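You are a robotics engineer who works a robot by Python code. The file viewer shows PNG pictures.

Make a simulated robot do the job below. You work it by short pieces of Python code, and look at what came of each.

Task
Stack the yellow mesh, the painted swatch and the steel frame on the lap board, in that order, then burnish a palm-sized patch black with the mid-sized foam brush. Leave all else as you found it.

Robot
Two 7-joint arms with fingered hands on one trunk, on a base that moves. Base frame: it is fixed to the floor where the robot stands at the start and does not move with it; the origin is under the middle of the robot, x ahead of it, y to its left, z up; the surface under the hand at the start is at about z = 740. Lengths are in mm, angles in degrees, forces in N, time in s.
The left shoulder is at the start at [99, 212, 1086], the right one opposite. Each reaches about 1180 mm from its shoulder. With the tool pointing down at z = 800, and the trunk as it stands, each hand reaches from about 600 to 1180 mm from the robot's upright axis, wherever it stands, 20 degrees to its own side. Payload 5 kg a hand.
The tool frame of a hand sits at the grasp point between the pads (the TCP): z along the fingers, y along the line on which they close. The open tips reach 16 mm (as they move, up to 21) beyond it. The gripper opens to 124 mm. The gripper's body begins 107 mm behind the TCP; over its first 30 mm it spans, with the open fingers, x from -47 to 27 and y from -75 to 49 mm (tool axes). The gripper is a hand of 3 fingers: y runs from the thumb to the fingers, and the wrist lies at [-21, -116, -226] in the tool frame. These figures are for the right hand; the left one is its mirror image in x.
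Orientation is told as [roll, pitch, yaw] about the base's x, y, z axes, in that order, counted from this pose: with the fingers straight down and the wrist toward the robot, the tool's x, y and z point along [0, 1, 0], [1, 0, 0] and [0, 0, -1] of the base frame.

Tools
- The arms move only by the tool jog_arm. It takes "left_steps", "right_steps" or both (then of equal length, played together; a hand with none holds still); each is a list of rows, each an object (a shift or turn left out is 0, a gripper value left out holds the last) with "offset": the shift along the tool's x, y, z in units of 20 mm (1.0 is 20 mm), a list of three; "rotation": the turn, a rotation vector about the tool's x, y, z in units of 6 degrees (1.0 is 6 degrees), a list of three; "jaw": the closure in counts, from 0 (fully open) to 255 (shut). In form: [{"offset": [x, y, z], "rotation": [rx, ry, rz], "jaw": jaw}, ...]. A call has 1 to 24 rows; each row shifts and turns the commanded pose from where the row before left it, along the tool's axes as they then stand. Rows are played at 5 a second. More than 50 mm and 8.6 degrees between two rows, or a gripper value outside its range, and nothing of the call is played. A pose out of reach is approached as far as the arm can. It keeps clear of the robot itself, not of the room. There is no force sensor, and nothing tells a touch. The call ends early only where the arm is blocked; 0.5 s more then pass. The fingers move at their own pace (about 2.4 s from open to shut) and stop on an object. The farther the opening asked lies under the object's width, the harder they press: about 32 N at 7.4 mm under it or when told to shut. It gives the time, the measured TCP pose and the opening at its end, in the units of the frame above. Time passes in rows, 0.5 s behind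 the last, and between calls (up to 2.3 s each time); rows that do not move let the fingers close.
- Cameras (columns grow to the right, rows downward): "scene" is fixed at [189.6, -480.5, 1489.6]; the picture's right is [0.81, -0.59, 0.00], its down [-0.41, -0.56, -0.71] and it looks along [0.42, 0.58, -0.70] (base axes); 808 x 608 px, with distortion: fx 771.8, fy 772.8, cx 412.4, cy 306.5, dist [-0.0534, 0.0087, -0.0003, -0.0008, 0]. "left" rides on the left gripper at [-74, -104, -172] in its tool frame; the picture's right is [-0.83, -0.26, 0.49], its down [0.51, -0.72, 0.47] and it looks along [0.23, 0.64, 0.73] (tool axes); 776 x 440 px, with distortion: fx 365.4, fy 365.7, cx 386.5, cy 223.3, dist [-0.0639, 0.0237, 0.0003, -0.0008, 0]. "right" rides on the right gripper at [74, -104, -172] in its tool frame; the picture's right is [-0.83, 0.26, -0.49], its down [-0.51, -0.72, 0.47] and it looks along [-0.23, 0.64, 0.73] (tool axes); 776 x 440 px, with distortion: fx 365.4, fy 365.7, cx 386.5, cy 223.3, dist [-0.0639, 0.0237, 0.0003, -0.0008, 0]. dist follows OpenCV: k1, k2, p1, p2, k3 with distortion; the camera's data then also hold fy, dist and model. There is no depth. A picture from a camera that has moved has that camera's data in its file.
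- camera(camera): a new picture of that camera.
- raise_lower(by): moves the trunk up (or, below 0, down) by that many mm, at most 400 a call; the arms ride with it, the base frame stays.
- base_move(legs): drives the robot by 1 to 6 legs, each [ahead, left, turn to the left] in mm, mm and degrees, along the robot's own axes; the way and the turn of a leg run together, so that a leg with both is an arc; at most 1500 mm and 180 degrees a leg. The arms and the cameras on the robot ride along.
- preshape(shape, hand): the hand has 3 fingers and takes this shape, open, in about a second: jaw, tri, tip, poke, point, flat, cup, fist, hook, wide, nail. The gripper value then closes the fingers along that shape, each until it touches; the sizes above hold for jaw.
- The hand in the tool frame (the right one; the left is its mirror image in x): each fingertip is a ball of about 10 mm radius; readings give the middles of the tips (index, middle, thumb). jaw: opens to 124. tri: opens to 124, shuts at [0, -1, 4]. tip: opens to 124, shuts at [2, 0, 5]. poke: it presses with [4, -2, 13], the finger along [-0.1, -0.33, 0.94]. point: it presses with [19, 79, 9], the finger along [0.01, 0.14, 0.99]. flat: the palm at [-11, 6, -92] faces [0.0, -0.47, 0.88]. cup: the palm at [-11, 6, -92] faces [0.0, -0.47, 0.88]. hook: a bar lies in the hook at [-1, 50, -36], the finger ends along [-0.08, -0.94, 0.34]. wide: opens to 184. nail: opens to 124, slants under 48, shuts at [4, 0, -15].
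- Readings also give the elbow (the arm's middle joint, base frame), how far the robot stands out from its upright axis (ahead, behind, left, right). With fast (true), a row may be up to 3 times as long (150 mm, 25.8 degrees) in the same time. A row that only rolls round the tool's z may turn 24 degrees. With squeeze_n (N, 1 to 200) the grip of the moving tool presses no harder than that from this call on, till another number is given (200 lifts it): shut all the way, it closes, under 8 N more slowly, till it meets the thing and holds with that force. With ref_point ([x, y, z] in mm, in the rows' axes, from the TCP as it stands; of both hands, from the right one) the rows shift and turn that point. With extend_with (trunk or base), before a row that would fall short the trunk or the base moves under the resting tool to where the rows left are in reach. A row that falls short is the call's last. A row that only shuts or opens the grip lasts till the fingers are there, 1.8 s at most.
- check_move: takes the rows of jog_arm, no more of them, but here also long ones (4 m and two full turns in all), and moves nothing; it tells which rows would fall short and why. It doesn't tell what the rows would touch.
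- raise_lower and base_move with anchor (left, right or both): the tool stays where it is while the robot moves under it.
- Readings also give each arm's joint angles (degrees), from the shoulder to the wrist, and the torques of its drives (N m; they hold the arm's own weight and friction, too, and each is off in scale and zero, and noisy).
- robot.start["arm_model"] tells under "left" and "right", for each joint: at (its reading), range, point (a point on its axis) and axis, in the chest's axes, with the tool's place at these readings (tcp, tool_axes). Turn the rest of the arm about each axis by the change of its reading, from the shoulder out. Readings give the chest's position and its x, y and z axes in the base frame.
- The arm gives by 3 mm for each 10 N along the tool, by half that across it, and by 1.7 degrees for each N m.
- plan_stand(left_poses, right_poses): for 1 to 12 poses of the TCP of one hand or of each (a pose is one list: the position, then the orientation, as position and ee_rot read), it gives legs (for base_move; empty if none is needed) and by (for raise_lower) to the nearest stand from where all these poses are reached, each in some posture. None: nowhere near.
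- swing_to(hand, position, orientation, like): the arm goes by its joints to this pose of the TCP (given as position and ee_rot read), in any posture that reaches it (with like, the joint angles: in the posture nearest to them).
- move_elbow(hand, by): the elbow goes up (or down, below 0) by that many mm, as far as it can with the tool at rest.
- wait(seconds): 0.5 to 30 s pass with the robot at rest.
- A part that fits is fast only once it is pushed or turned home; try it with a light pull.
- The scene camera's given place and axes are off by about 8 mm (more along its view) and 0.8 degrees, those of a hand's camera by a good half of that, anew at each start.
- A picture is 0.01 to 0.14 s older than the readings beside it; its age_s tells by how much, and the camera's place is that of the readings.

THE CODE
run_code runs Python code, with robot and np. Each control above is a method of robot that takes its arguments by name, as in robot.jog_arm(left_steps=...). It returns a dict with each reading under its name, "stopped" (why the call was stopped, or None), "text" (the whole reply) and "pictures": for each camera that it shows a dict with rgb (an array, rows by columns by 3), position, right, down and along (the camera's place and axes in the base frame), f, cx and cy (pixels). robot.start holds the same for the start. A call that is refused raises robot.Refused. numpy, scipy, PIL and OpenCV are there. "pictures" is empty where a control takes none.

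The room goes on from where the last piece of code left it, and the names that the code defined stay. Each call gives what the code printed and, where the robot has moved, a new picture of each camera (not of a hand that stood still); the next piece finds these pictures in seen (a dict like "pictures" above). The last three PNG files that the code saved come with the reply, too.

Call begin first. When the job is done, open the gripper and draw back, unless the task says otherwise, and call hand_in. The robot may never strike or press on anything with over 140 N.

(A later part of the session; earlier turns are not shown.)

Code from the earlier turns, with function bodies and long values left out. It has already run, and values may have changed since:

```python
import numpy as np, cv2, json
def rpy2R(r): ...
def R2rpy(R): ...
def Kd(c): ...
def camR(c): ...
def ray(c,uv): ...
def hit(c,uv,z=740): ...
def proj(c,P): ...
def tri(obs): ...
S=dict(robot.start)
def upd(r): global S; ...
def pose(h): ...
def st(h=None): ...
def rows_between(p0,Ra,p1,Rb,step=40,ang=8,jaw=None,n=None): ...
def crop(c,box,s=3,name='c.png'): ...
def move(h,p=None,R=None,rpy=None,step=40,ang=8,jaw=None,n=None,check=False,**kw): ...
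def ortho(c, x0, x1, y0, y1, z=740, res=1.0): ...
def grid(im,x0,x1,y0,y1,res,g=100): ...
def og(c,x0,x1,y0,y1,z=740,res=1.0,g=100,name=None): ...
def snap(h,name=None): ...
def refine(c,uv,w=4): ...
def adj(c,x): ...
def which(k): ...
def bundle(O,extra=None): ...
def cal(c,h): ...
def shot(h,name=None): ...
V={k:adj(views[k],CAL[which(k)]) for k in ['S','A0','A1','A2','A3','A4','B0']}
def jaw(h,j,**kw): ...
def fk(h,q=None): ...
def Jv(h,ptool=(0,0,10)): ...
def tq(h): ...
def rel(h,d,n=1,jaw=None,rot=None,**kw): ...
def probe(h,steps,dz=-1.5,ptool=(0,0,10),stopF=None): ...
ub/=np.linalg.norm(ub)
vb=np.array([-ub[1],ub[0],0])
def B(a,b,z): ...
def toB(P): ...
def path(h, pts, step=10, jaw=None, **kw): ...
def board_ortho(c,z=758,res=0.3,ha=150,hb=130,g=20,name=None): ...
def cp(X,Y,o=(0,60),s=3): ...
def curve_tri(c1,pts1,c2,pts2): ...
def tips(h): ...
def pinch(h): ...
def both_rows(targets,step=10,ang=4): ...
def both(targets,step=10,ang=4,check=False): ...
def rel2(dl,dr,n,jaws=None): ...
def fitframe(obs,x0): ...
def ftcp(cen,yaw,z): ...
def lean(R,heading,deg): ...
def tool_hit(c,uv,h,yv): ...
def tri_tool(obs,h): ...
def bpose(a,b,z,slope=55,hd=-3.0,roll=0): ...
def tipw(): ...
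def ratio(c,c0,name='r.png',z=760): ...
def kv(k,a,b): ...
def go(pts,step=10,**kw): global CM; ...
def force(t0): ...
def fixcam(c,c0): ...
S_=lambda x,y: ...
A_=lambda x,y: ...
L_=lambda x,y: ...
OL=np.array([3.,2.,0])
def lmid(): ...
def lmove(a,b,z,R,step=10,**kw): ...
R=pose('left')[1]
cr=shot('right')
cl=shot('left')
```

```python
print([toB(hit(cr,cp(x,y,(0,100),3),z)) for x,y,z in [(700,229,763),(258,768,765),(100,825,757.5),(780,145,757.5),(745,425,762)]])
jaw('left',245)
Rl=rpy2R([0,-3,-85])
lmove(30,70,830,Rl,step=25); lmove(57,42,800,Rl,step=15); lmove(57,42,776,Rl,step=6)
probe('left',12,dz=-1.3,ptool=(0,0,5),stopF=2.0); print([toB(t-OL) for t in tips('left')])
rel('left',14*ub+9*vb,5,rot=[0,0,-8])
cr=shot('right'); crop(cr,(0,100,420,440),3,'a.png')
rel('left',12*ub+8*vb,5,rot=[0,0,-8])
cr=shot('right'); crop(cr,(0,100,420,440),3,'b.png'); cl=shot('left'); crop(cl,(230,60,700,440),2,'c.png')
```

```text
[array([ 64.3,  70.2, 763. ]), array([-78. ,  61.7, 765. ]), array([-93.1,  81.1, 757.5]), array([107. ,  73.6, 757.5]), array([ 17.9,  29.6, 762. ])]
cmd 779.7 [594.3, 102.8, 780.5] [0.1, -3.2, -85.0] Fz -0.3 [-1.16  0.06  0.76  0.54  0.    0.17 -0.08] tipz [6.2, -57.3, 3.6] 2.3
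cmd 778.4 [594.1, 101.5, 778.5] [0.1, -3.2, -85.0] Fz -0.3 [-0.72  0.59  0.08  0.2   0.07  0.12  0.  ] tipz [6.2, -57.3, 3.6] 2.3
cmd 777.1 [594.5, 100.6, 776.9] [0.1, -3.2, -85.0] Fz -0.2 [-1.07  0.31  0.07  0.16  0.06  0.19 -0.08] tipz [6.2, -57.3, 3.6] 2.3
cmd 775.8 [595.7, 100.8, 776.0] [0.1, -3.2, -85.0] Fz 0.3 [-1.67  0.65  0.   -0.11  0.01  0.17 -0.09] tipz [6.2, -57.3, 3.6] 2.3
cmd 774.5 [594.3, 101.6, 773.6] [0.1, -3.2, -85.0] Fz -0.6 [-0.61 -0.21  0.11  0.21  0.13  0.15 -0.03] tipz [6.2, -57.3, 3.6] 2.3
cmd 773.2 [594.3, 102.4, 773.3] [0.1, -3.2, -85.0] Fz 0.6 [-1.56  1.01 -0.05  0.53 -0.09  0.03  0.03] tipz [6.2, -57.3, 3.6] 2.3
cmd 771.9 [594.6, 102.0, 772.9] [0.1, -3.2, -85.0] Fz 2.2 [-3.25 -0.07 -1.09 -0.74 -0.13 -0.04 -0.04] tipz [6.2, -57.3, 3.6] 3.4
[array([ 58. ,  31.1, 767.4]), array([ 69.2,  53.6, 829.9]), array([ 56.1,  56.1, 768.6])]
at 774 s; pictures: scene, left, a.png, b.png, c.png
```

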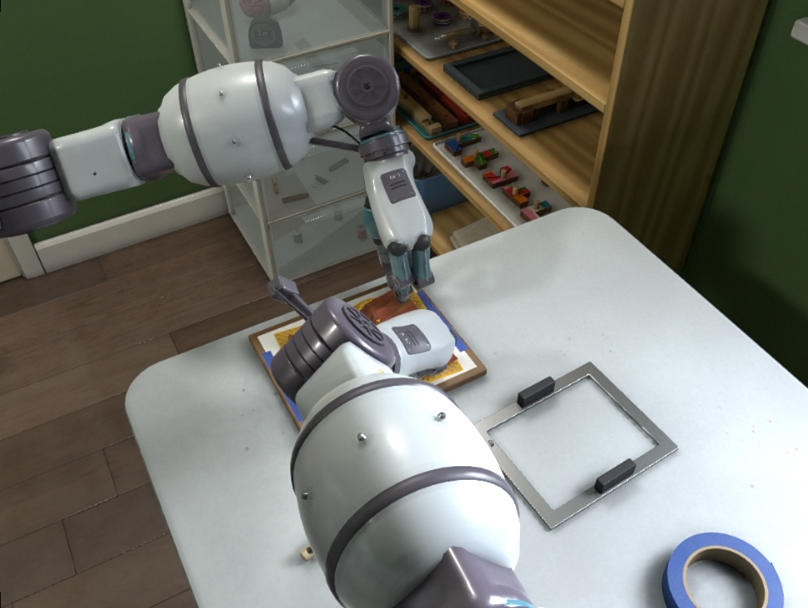

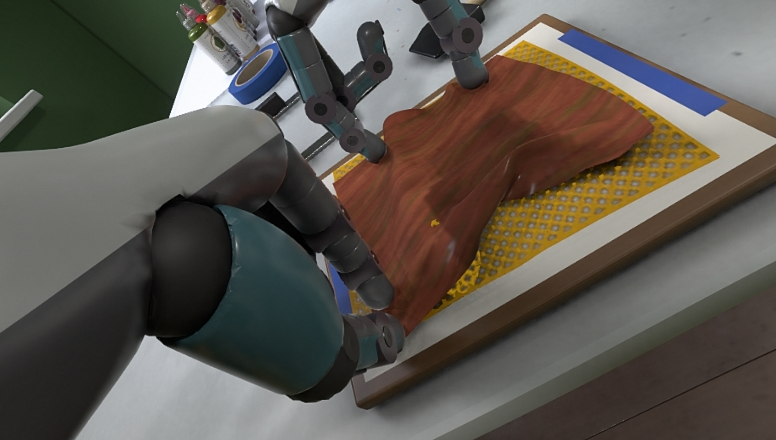

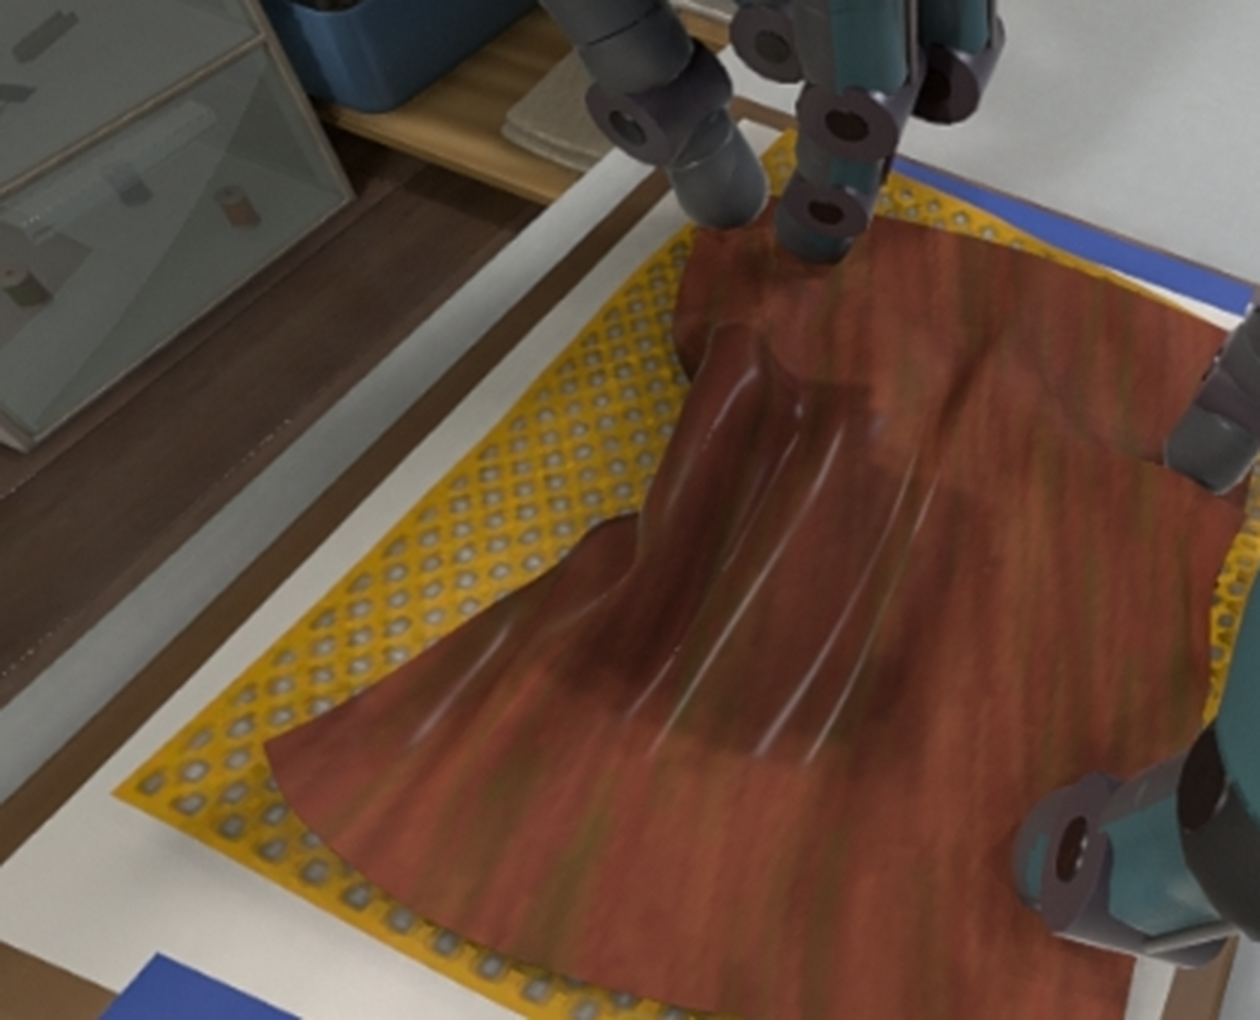

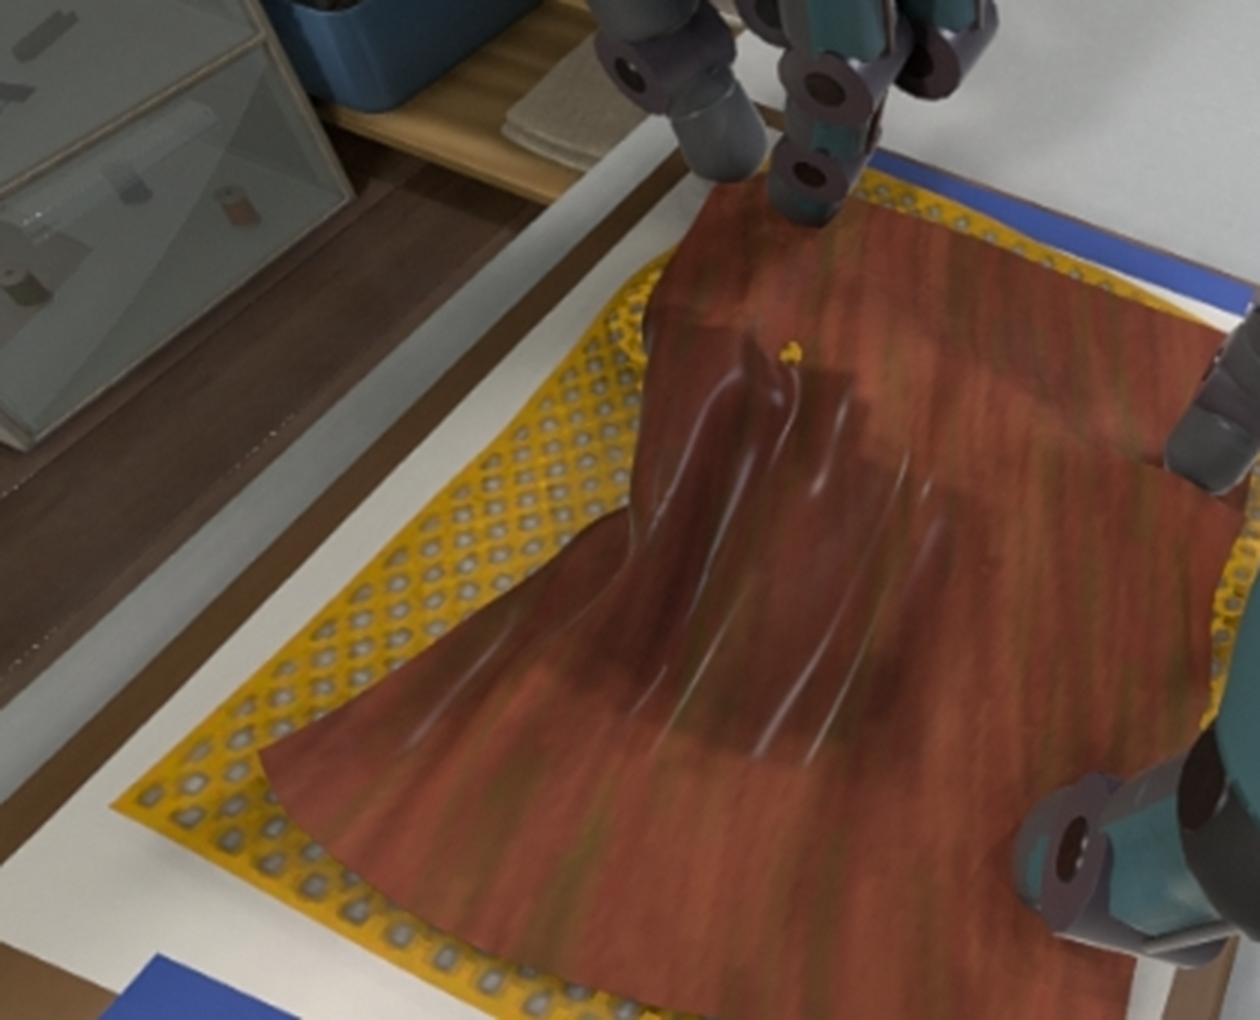

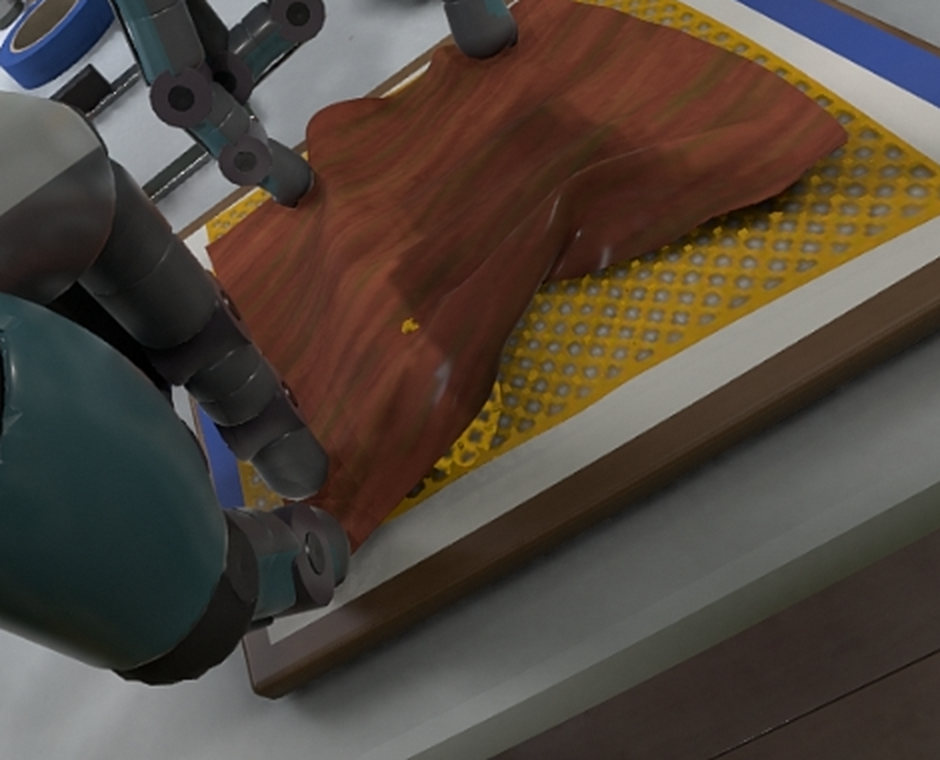

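```python
rel('left',7*ub-1*vb,3)
rel('left',[0,0,35],5)
move('left',[560,250,850],rpy=[0,-20,-55],step=25)
cr=shot('right'); crop(cr,(0,100,420,440),3,'a.png'); cl=shot('left'); crop(cl,(400,100,760,330),3,'b.png')
```

```text
at 778 s; pictures: scene, left, a.png, b.png
```

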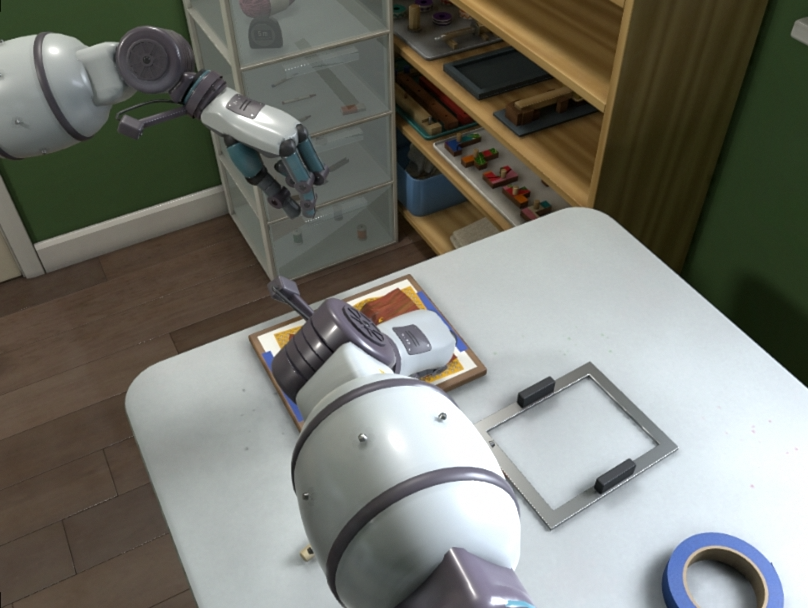

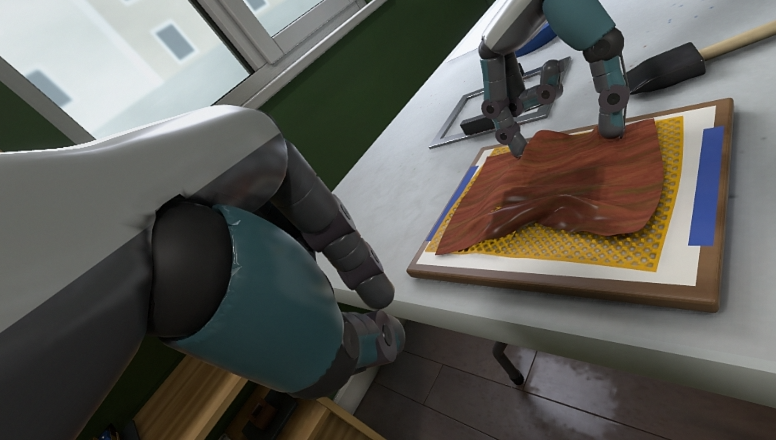

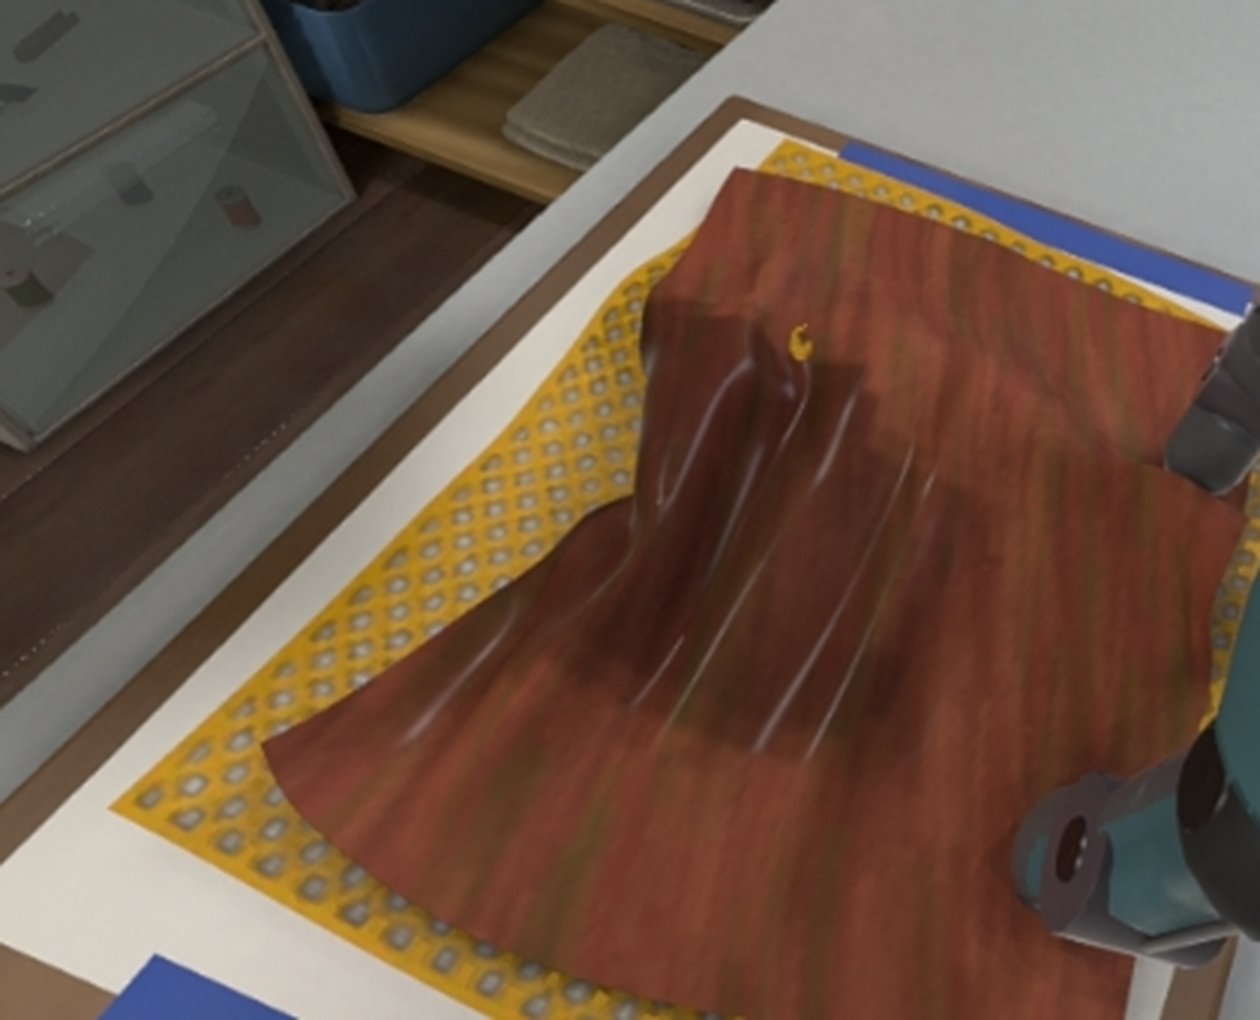

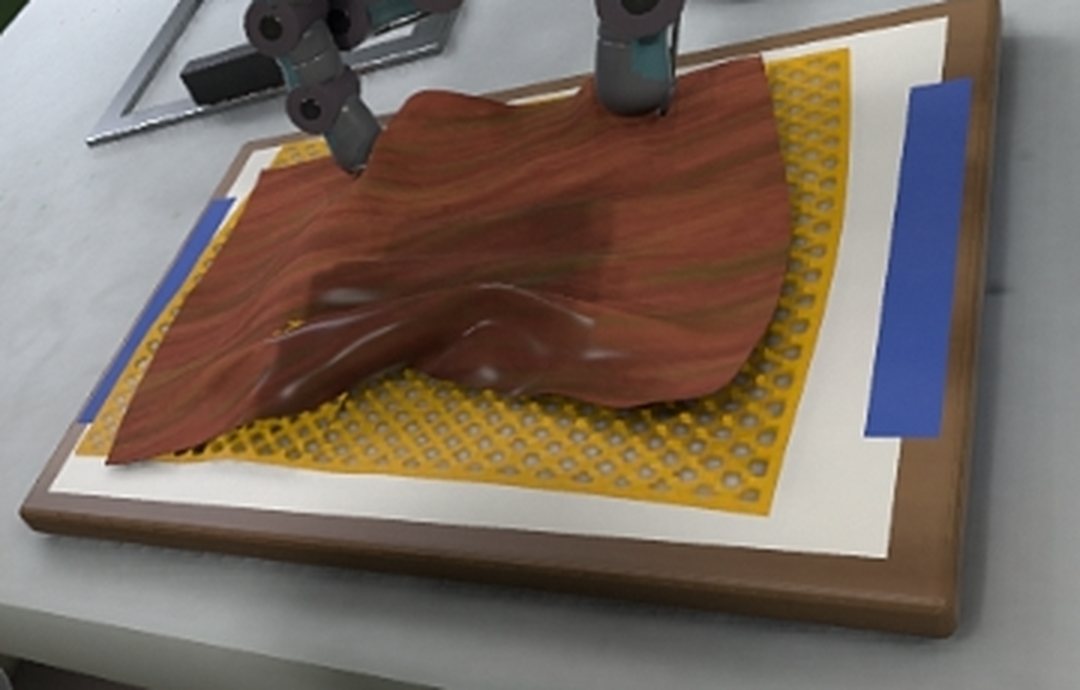

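```python
print([toB(hit(cr,cp(x,y,(0,100),3),z)) for x,y,z in [(737,168,760),(262,745,763),(108,807,757.5),(783,141,757.5),(635,497,761),(585,515,761),(600,545,763),(500,590,761)]])
print('notch',toB(tri([(cr,cp(635,497,(0,100),3)),(cl,cp(405,368,(400,100),3))])[0]))
print('crest',toB(tri([(cr,cp(640,540,(0,100),3)),(cl,cp(495,287,(400,100),3))])[0]))
print('dot',toB(tri([(cr,cp(800,345,(0,100),3)),(cl,cp(290,327,(400,100),3))])[0]))
```

```text
[array([ 90.1,  74.8, 760. ]), array([-74.9,  63.8, 763. ]), array([-90.9,  80.9, 757.5]), array([108. ,  71.9, 757.5]), array([ -7.3,  38.6, 761. ]), array([-15. ,  44.9, 761. ]), array([-20.3,  37.2, 763. ]), array([-35.2,  49. , 761. ])]
notch [ -1.7  41.8 757.8]
crest [-22.   25.7 773. ]
dot [ 41.5  28.  764.5]
at 778 s; pictures: none, as the robot has not moved
```

```python
Rl=rpy2R([-25,0,-34])
print(lmove(-18,41,769,Rl,step=20,check=True))
lmove(-18,55,820,Rl,step=20); lmove(-17,42,776,Rl,step=8)
probe('left',12,dz=-1.3,ptool=(0,0,5),stopF=2.0); print([toB(t-OL) for t in tips('left')])
cr=shot('right'); crop(cr,(0,100,420,440),3,'a.png')
rel('left',-2*ub+14*vb,5)
cr=shot('right'); crop(cr,(0,100,420,440),3,'b.png'); cl=shot('left'); crop(cl,(230,100,700,440),2,'c.png')
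```

```text
every row is in reach
left fingertips at the last pose, as now bent (base frame): [[527.0, 101.0, 768.0], [536.0, 143.0, 818.0], [508.0, 117.0, 768.0]]
cmd 779.9 [523.9, 114.8, 779.6] [-24.6, 0.0, -33.7] Fz -0.2 [ 0.25  0.4  -0.4   0.23  0.02  0.01  0.08] tipz [5.1, -56.1, 3.7] 4.6
cmd 778.6 [523.2, 114.5, 778.3] [-24.6, 0.0, -33.7] Fz -0.1 [ 0.22 -0.76  0.01 -0.7   0.06  0.05 -0.07] tipz [5.1, -56.1, 3.7] 4.6
cmd 777.3 [522.4, 113.1, 777.3] [-24.6, 0.0, -33.7] Fz 0.2 [ 0.16 -0.09  0.09 -0.36 -0.04 -0.02  0.  ] tipz [5.1, -56.1, 3.7] 4.6
cmd 776.0 [523.8, 114.6, 775.8] [-24.6, 0.0, -33.7] Fz -0.6 [-0.22  0.14  0.64 -0.27  0.15  0.03  0.04] tipz [5.1, -56.1, 3.7] 4.6
cmd 774.7 [522.8, 115.7, 776.1] [-24.6, 0.0, -33.7] Fz -0.3 [ 0.67 -0.99 -0.51 -0.62  0.19 -0.03  0.  ] tipz [5.1, -56.1, 3.7] 4.6
cmd 773.4 [523.1, 114.1, 772.9] [-24.6, 0.0, -33.7] Fz -0.1 [-0.36  0.91  0.07  0.04  0.02  0.01  0.06] tipz [5.1, -56.1, 3.7] 4.6
cmd 772.1 [523.3, 114.5, 772.3] [-24.6, 0.0, -33.7] Fz 0.0 [-0.25  0.33 -0.21  0.02  0.04 -0.01  0.01] tipz [5.1, -56.1, 3.7] 4.6
cmd 770.8 [523.3, 114.1, 771.8] [-24.6, 0.0, -33.7] Fz 0.4 [ 0.32  0.25 -0.03 -0.53  0.02 -0.14 -0.01] tipz [5.1, -56.1, 3.7] 4.6
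cmd 769.5 [523.8, 113.9, 771.6] [-24.7, 0.0, -33.6] Fz 2.0 [-1.01 -1.22 -1.36 -0.9  -0.08 -0.3  -0.08] tipz [5.1, -56.1, 3.7] 4.6
cmd 768.2 [523.5, 114.0, 771.5] [-24.7, -0.1, -33.7] Fz 4.8 [-4.51  0.44 -3.15 -0.94 -0.37 -0.52 -0.19] tipz [5.1, -56.1, 3.3] 5.3
[array([ -5.1,  36.4, 768.3]), array([ -1. ,  79.2, 817.2]), array([-25.1,  50.9, 768.3])]
at 789 s; pictures: scene, left, a.png, b.png, c.png
```

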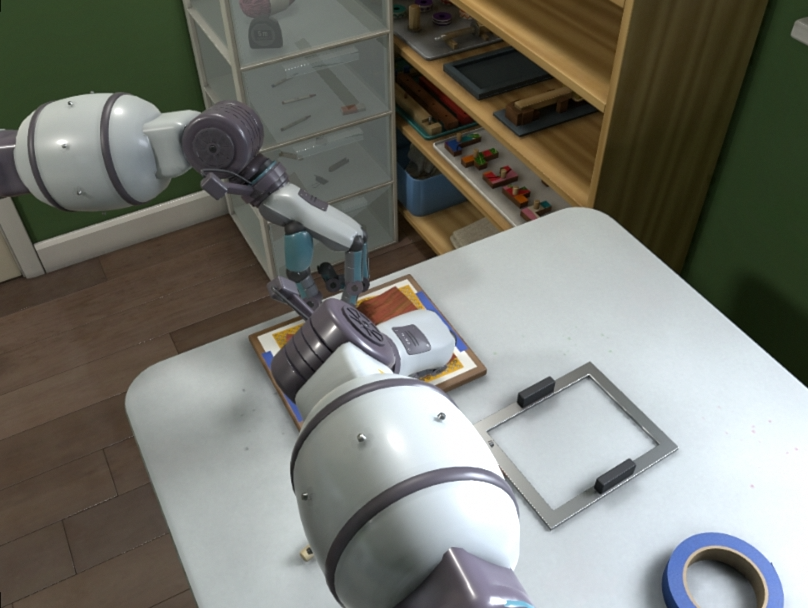

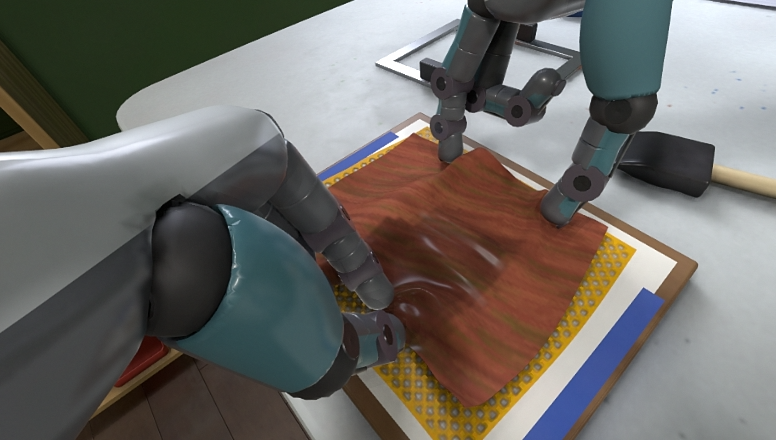

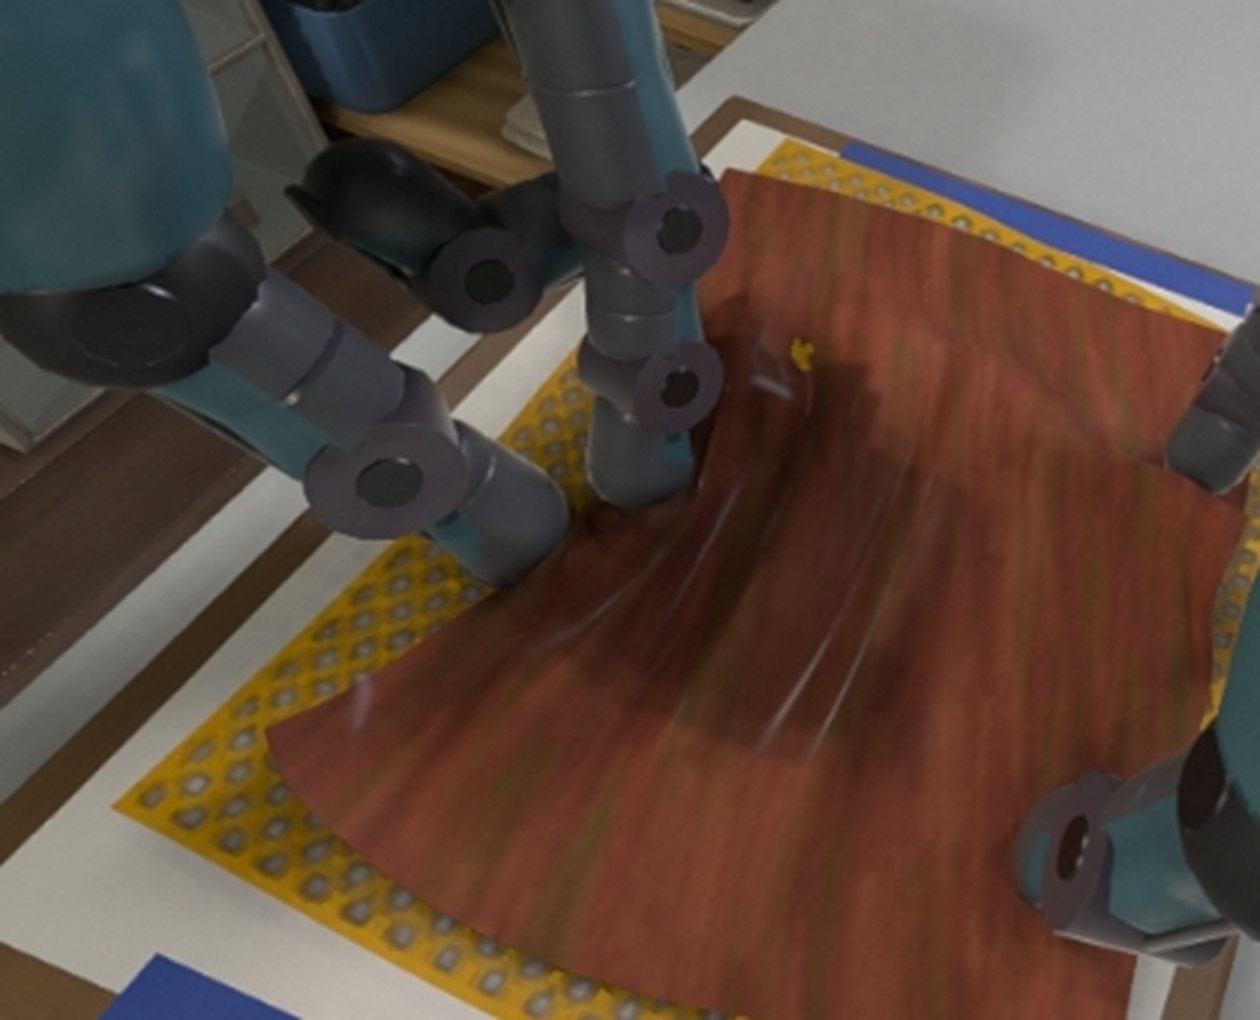

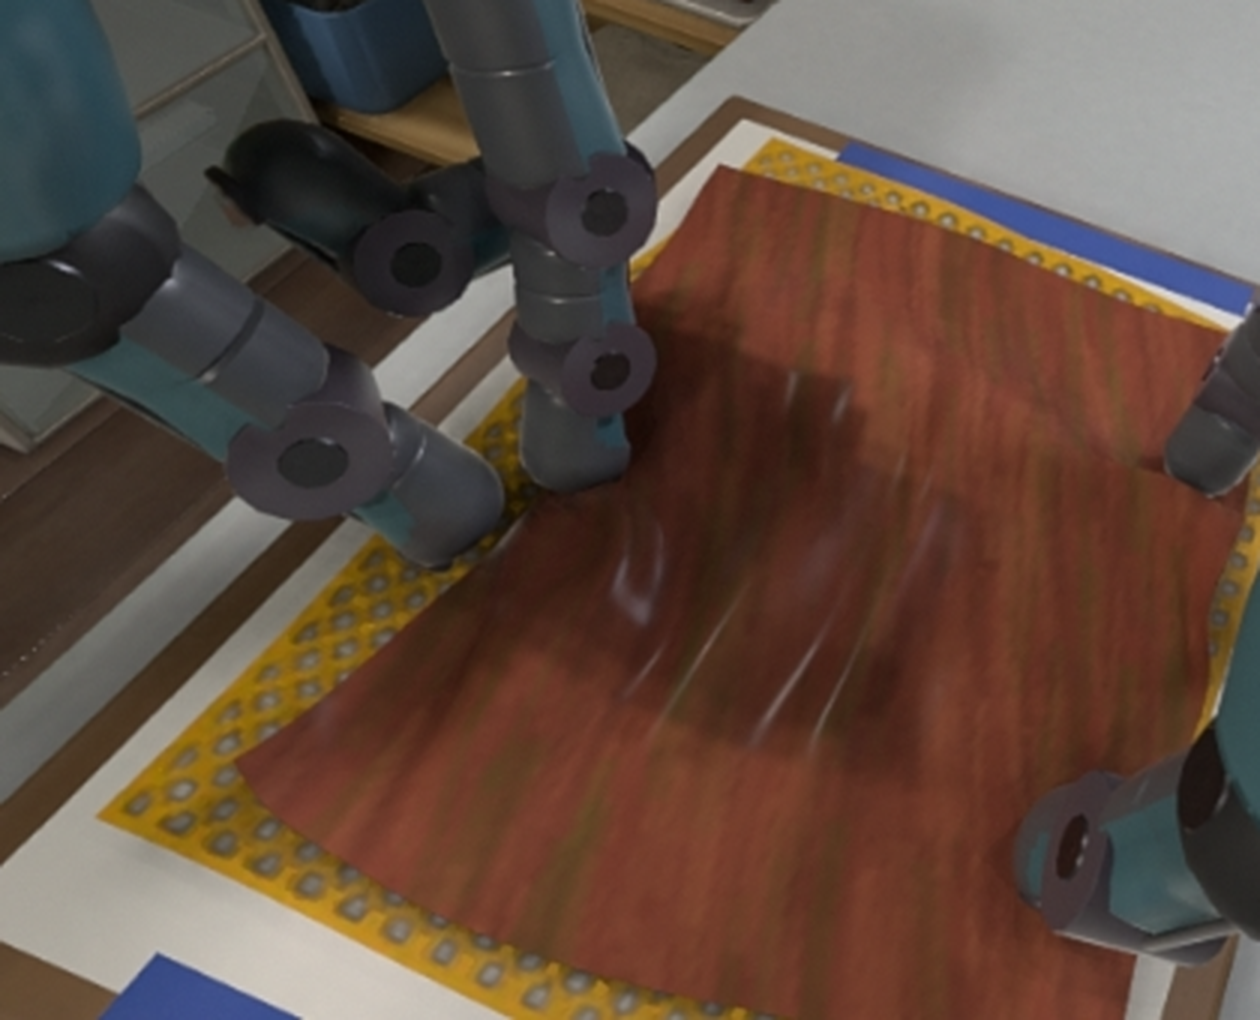

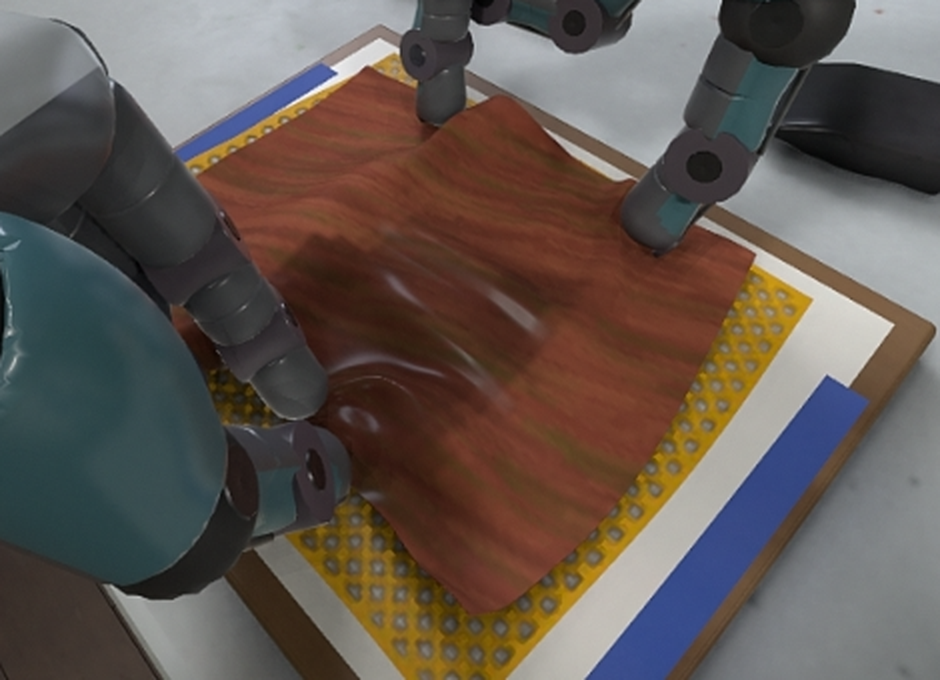

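```python
rel('left',-1*ub+13*vb+np.array([0,0,1.0]),5,rot=[0,0,8])
cr=shot('right'); crop(cr,(0,100,420,440),3,'a.png')
rel('left',[0,0,30],5)
move('left',[560,250,850],rpy=[0,-20,-55],step=25)
cr=shot('right'); crop(cr,(0,100,420,440),3,'b.png'); cl=shot('left'); crop(cl,(400,100,760,330),3,'c.png')
```

```text
at 793 s; pictures: scene, left, a.png, b.png, c.png
```

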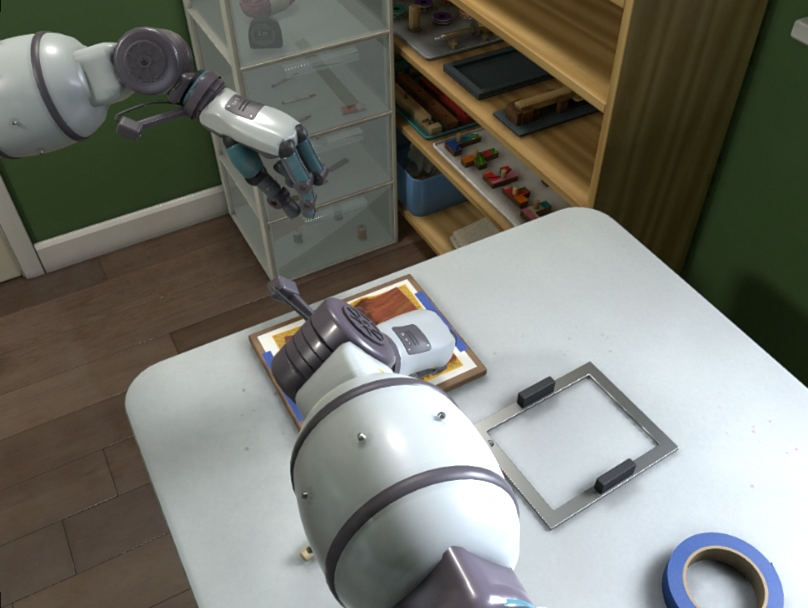

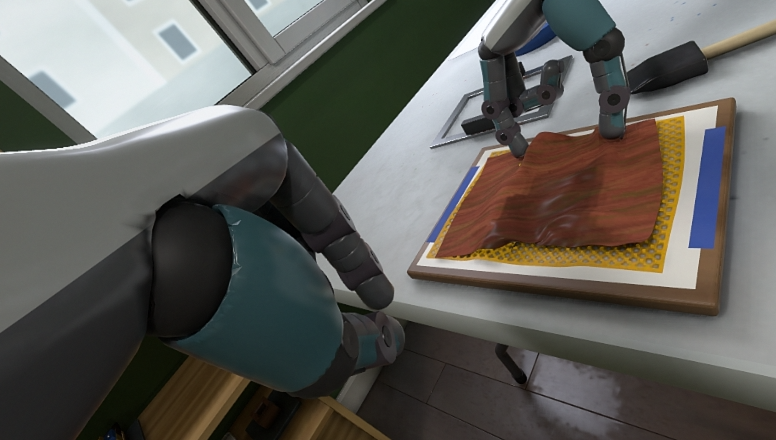

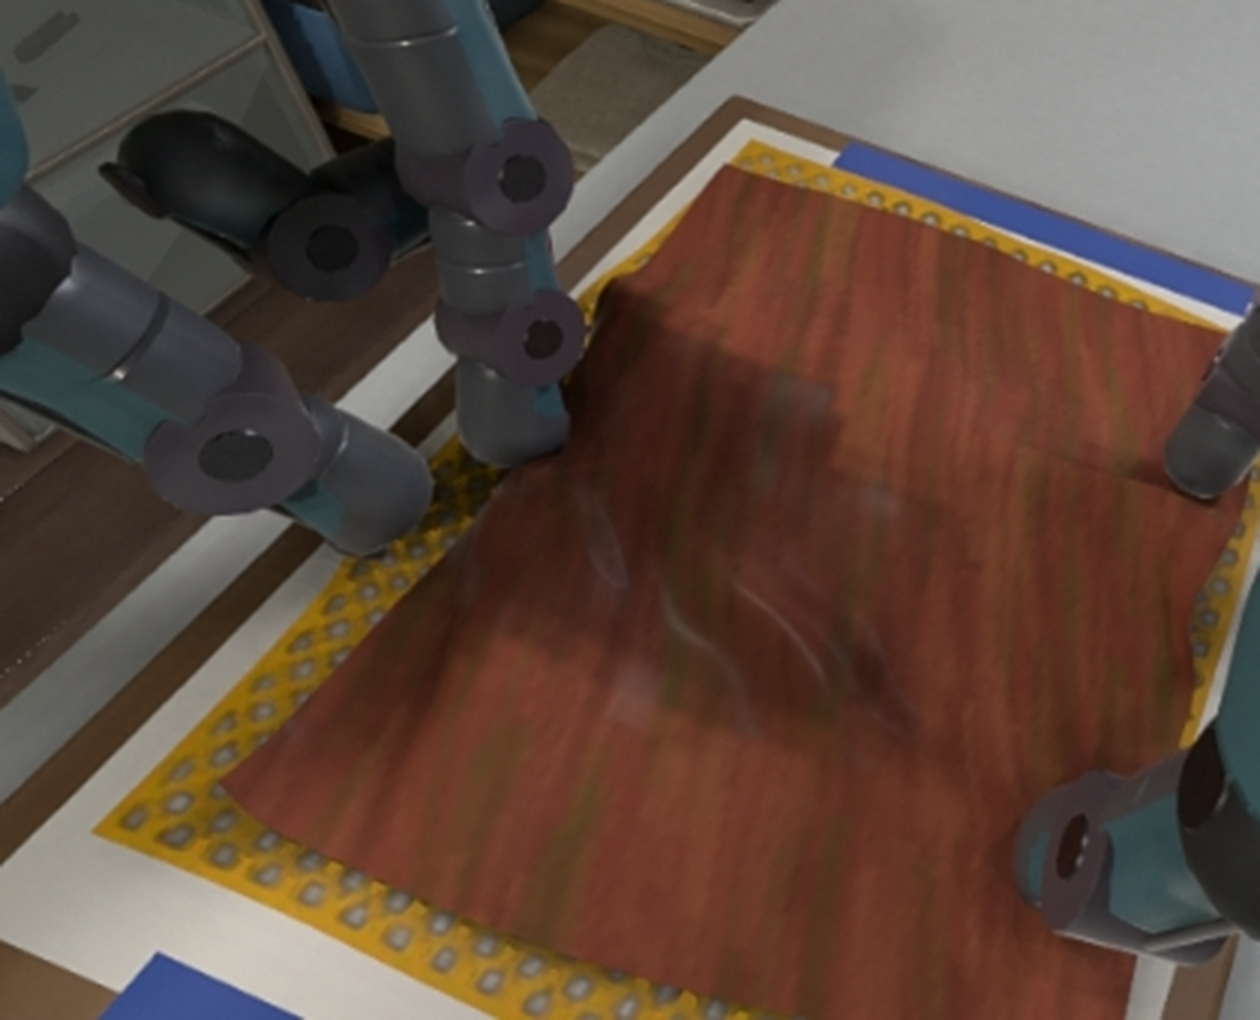

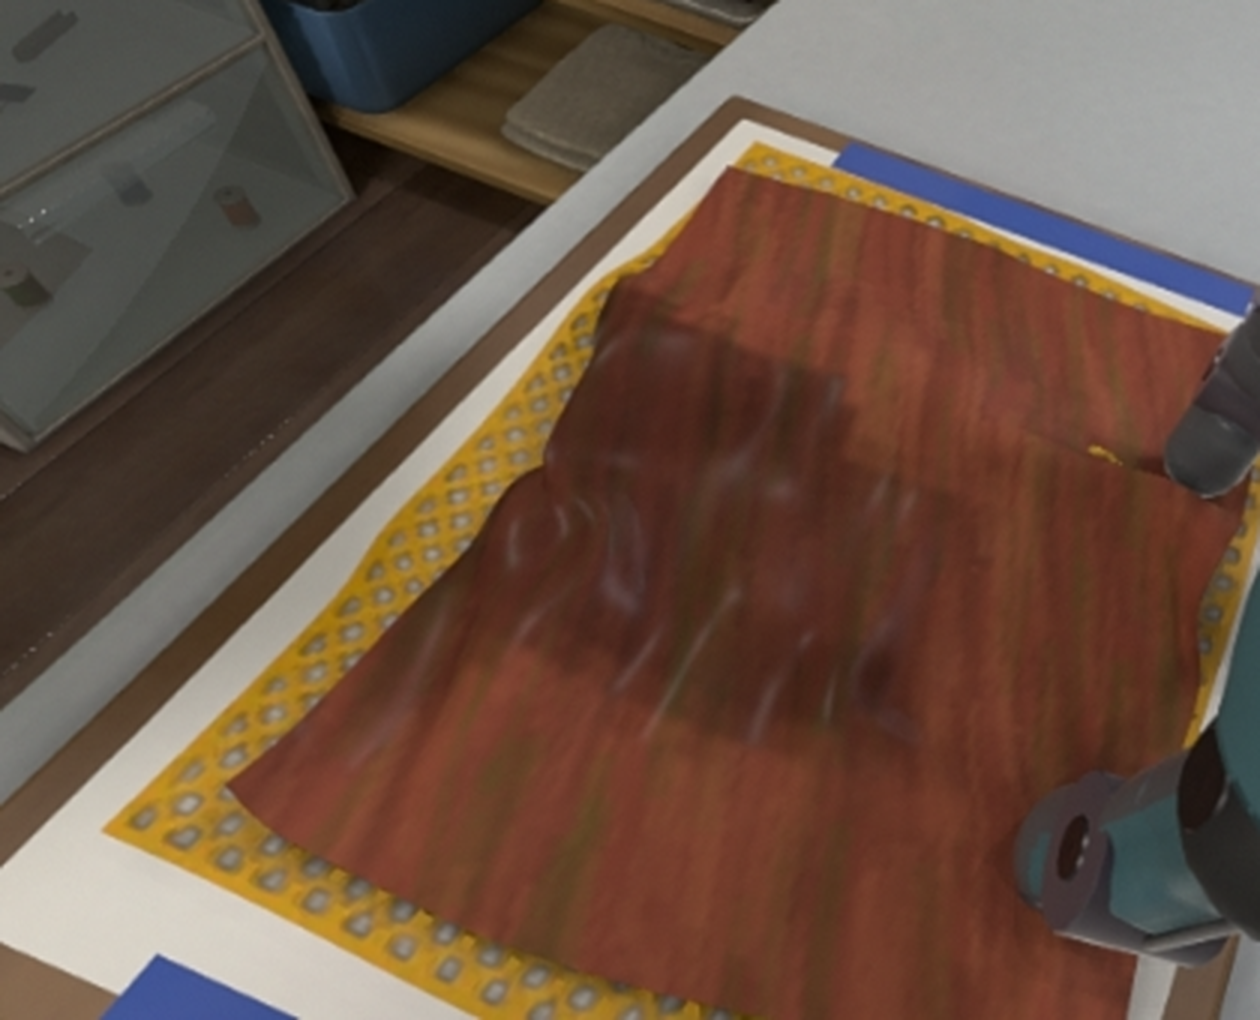

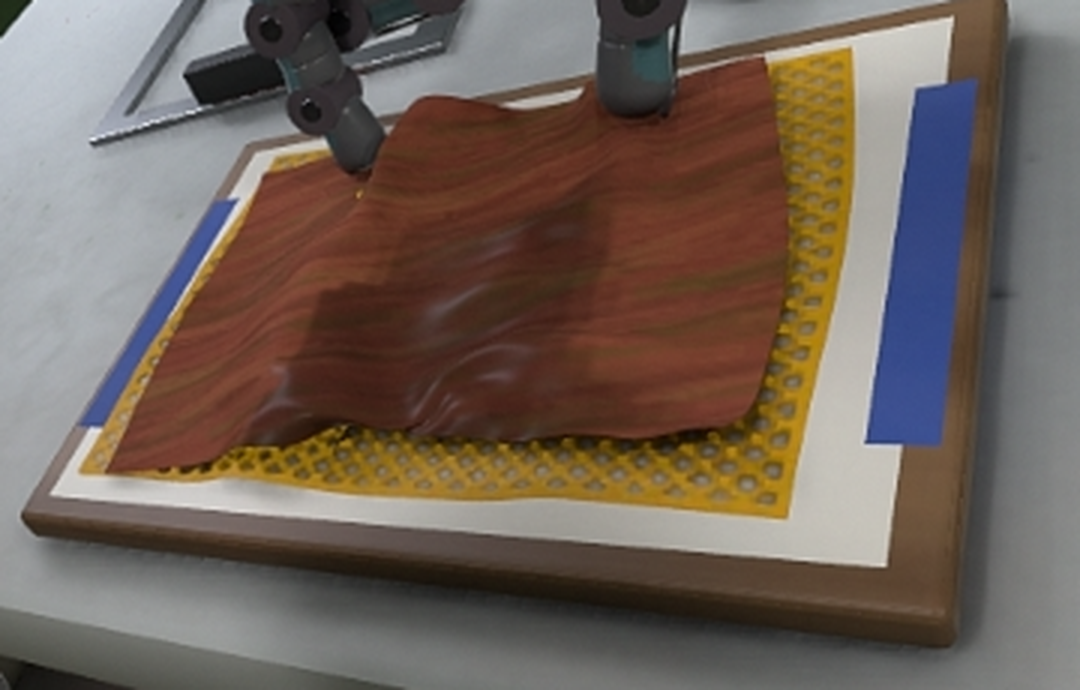

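```python
rel('right',[0,0,12],4); rel('right',[0,0,60],4)
def look3(tag):
    move('right',[500,-60,850],rpy=[0,0,10],step=25); cr=shot('right')
    move('right',[560,-300,900],rpy=[0,0,0],step=35)
    cl=shot('left'); cs=shot('scene'); V['r'+tag],V['l'+tag],V['s'+tag]=cr,cl,cs
    crop(cr,(0,60,400,400),3,'a.png'); crop(cl,(400,100,760,330),3,'b.png'); board_ortho(cs,759,0.3,name='c.png')
    return cr,cl,cs
cr,cl,cs=look3('3')
```

```text
at 799 s; pictures: scene, right, a.png, b.png, c.png
```

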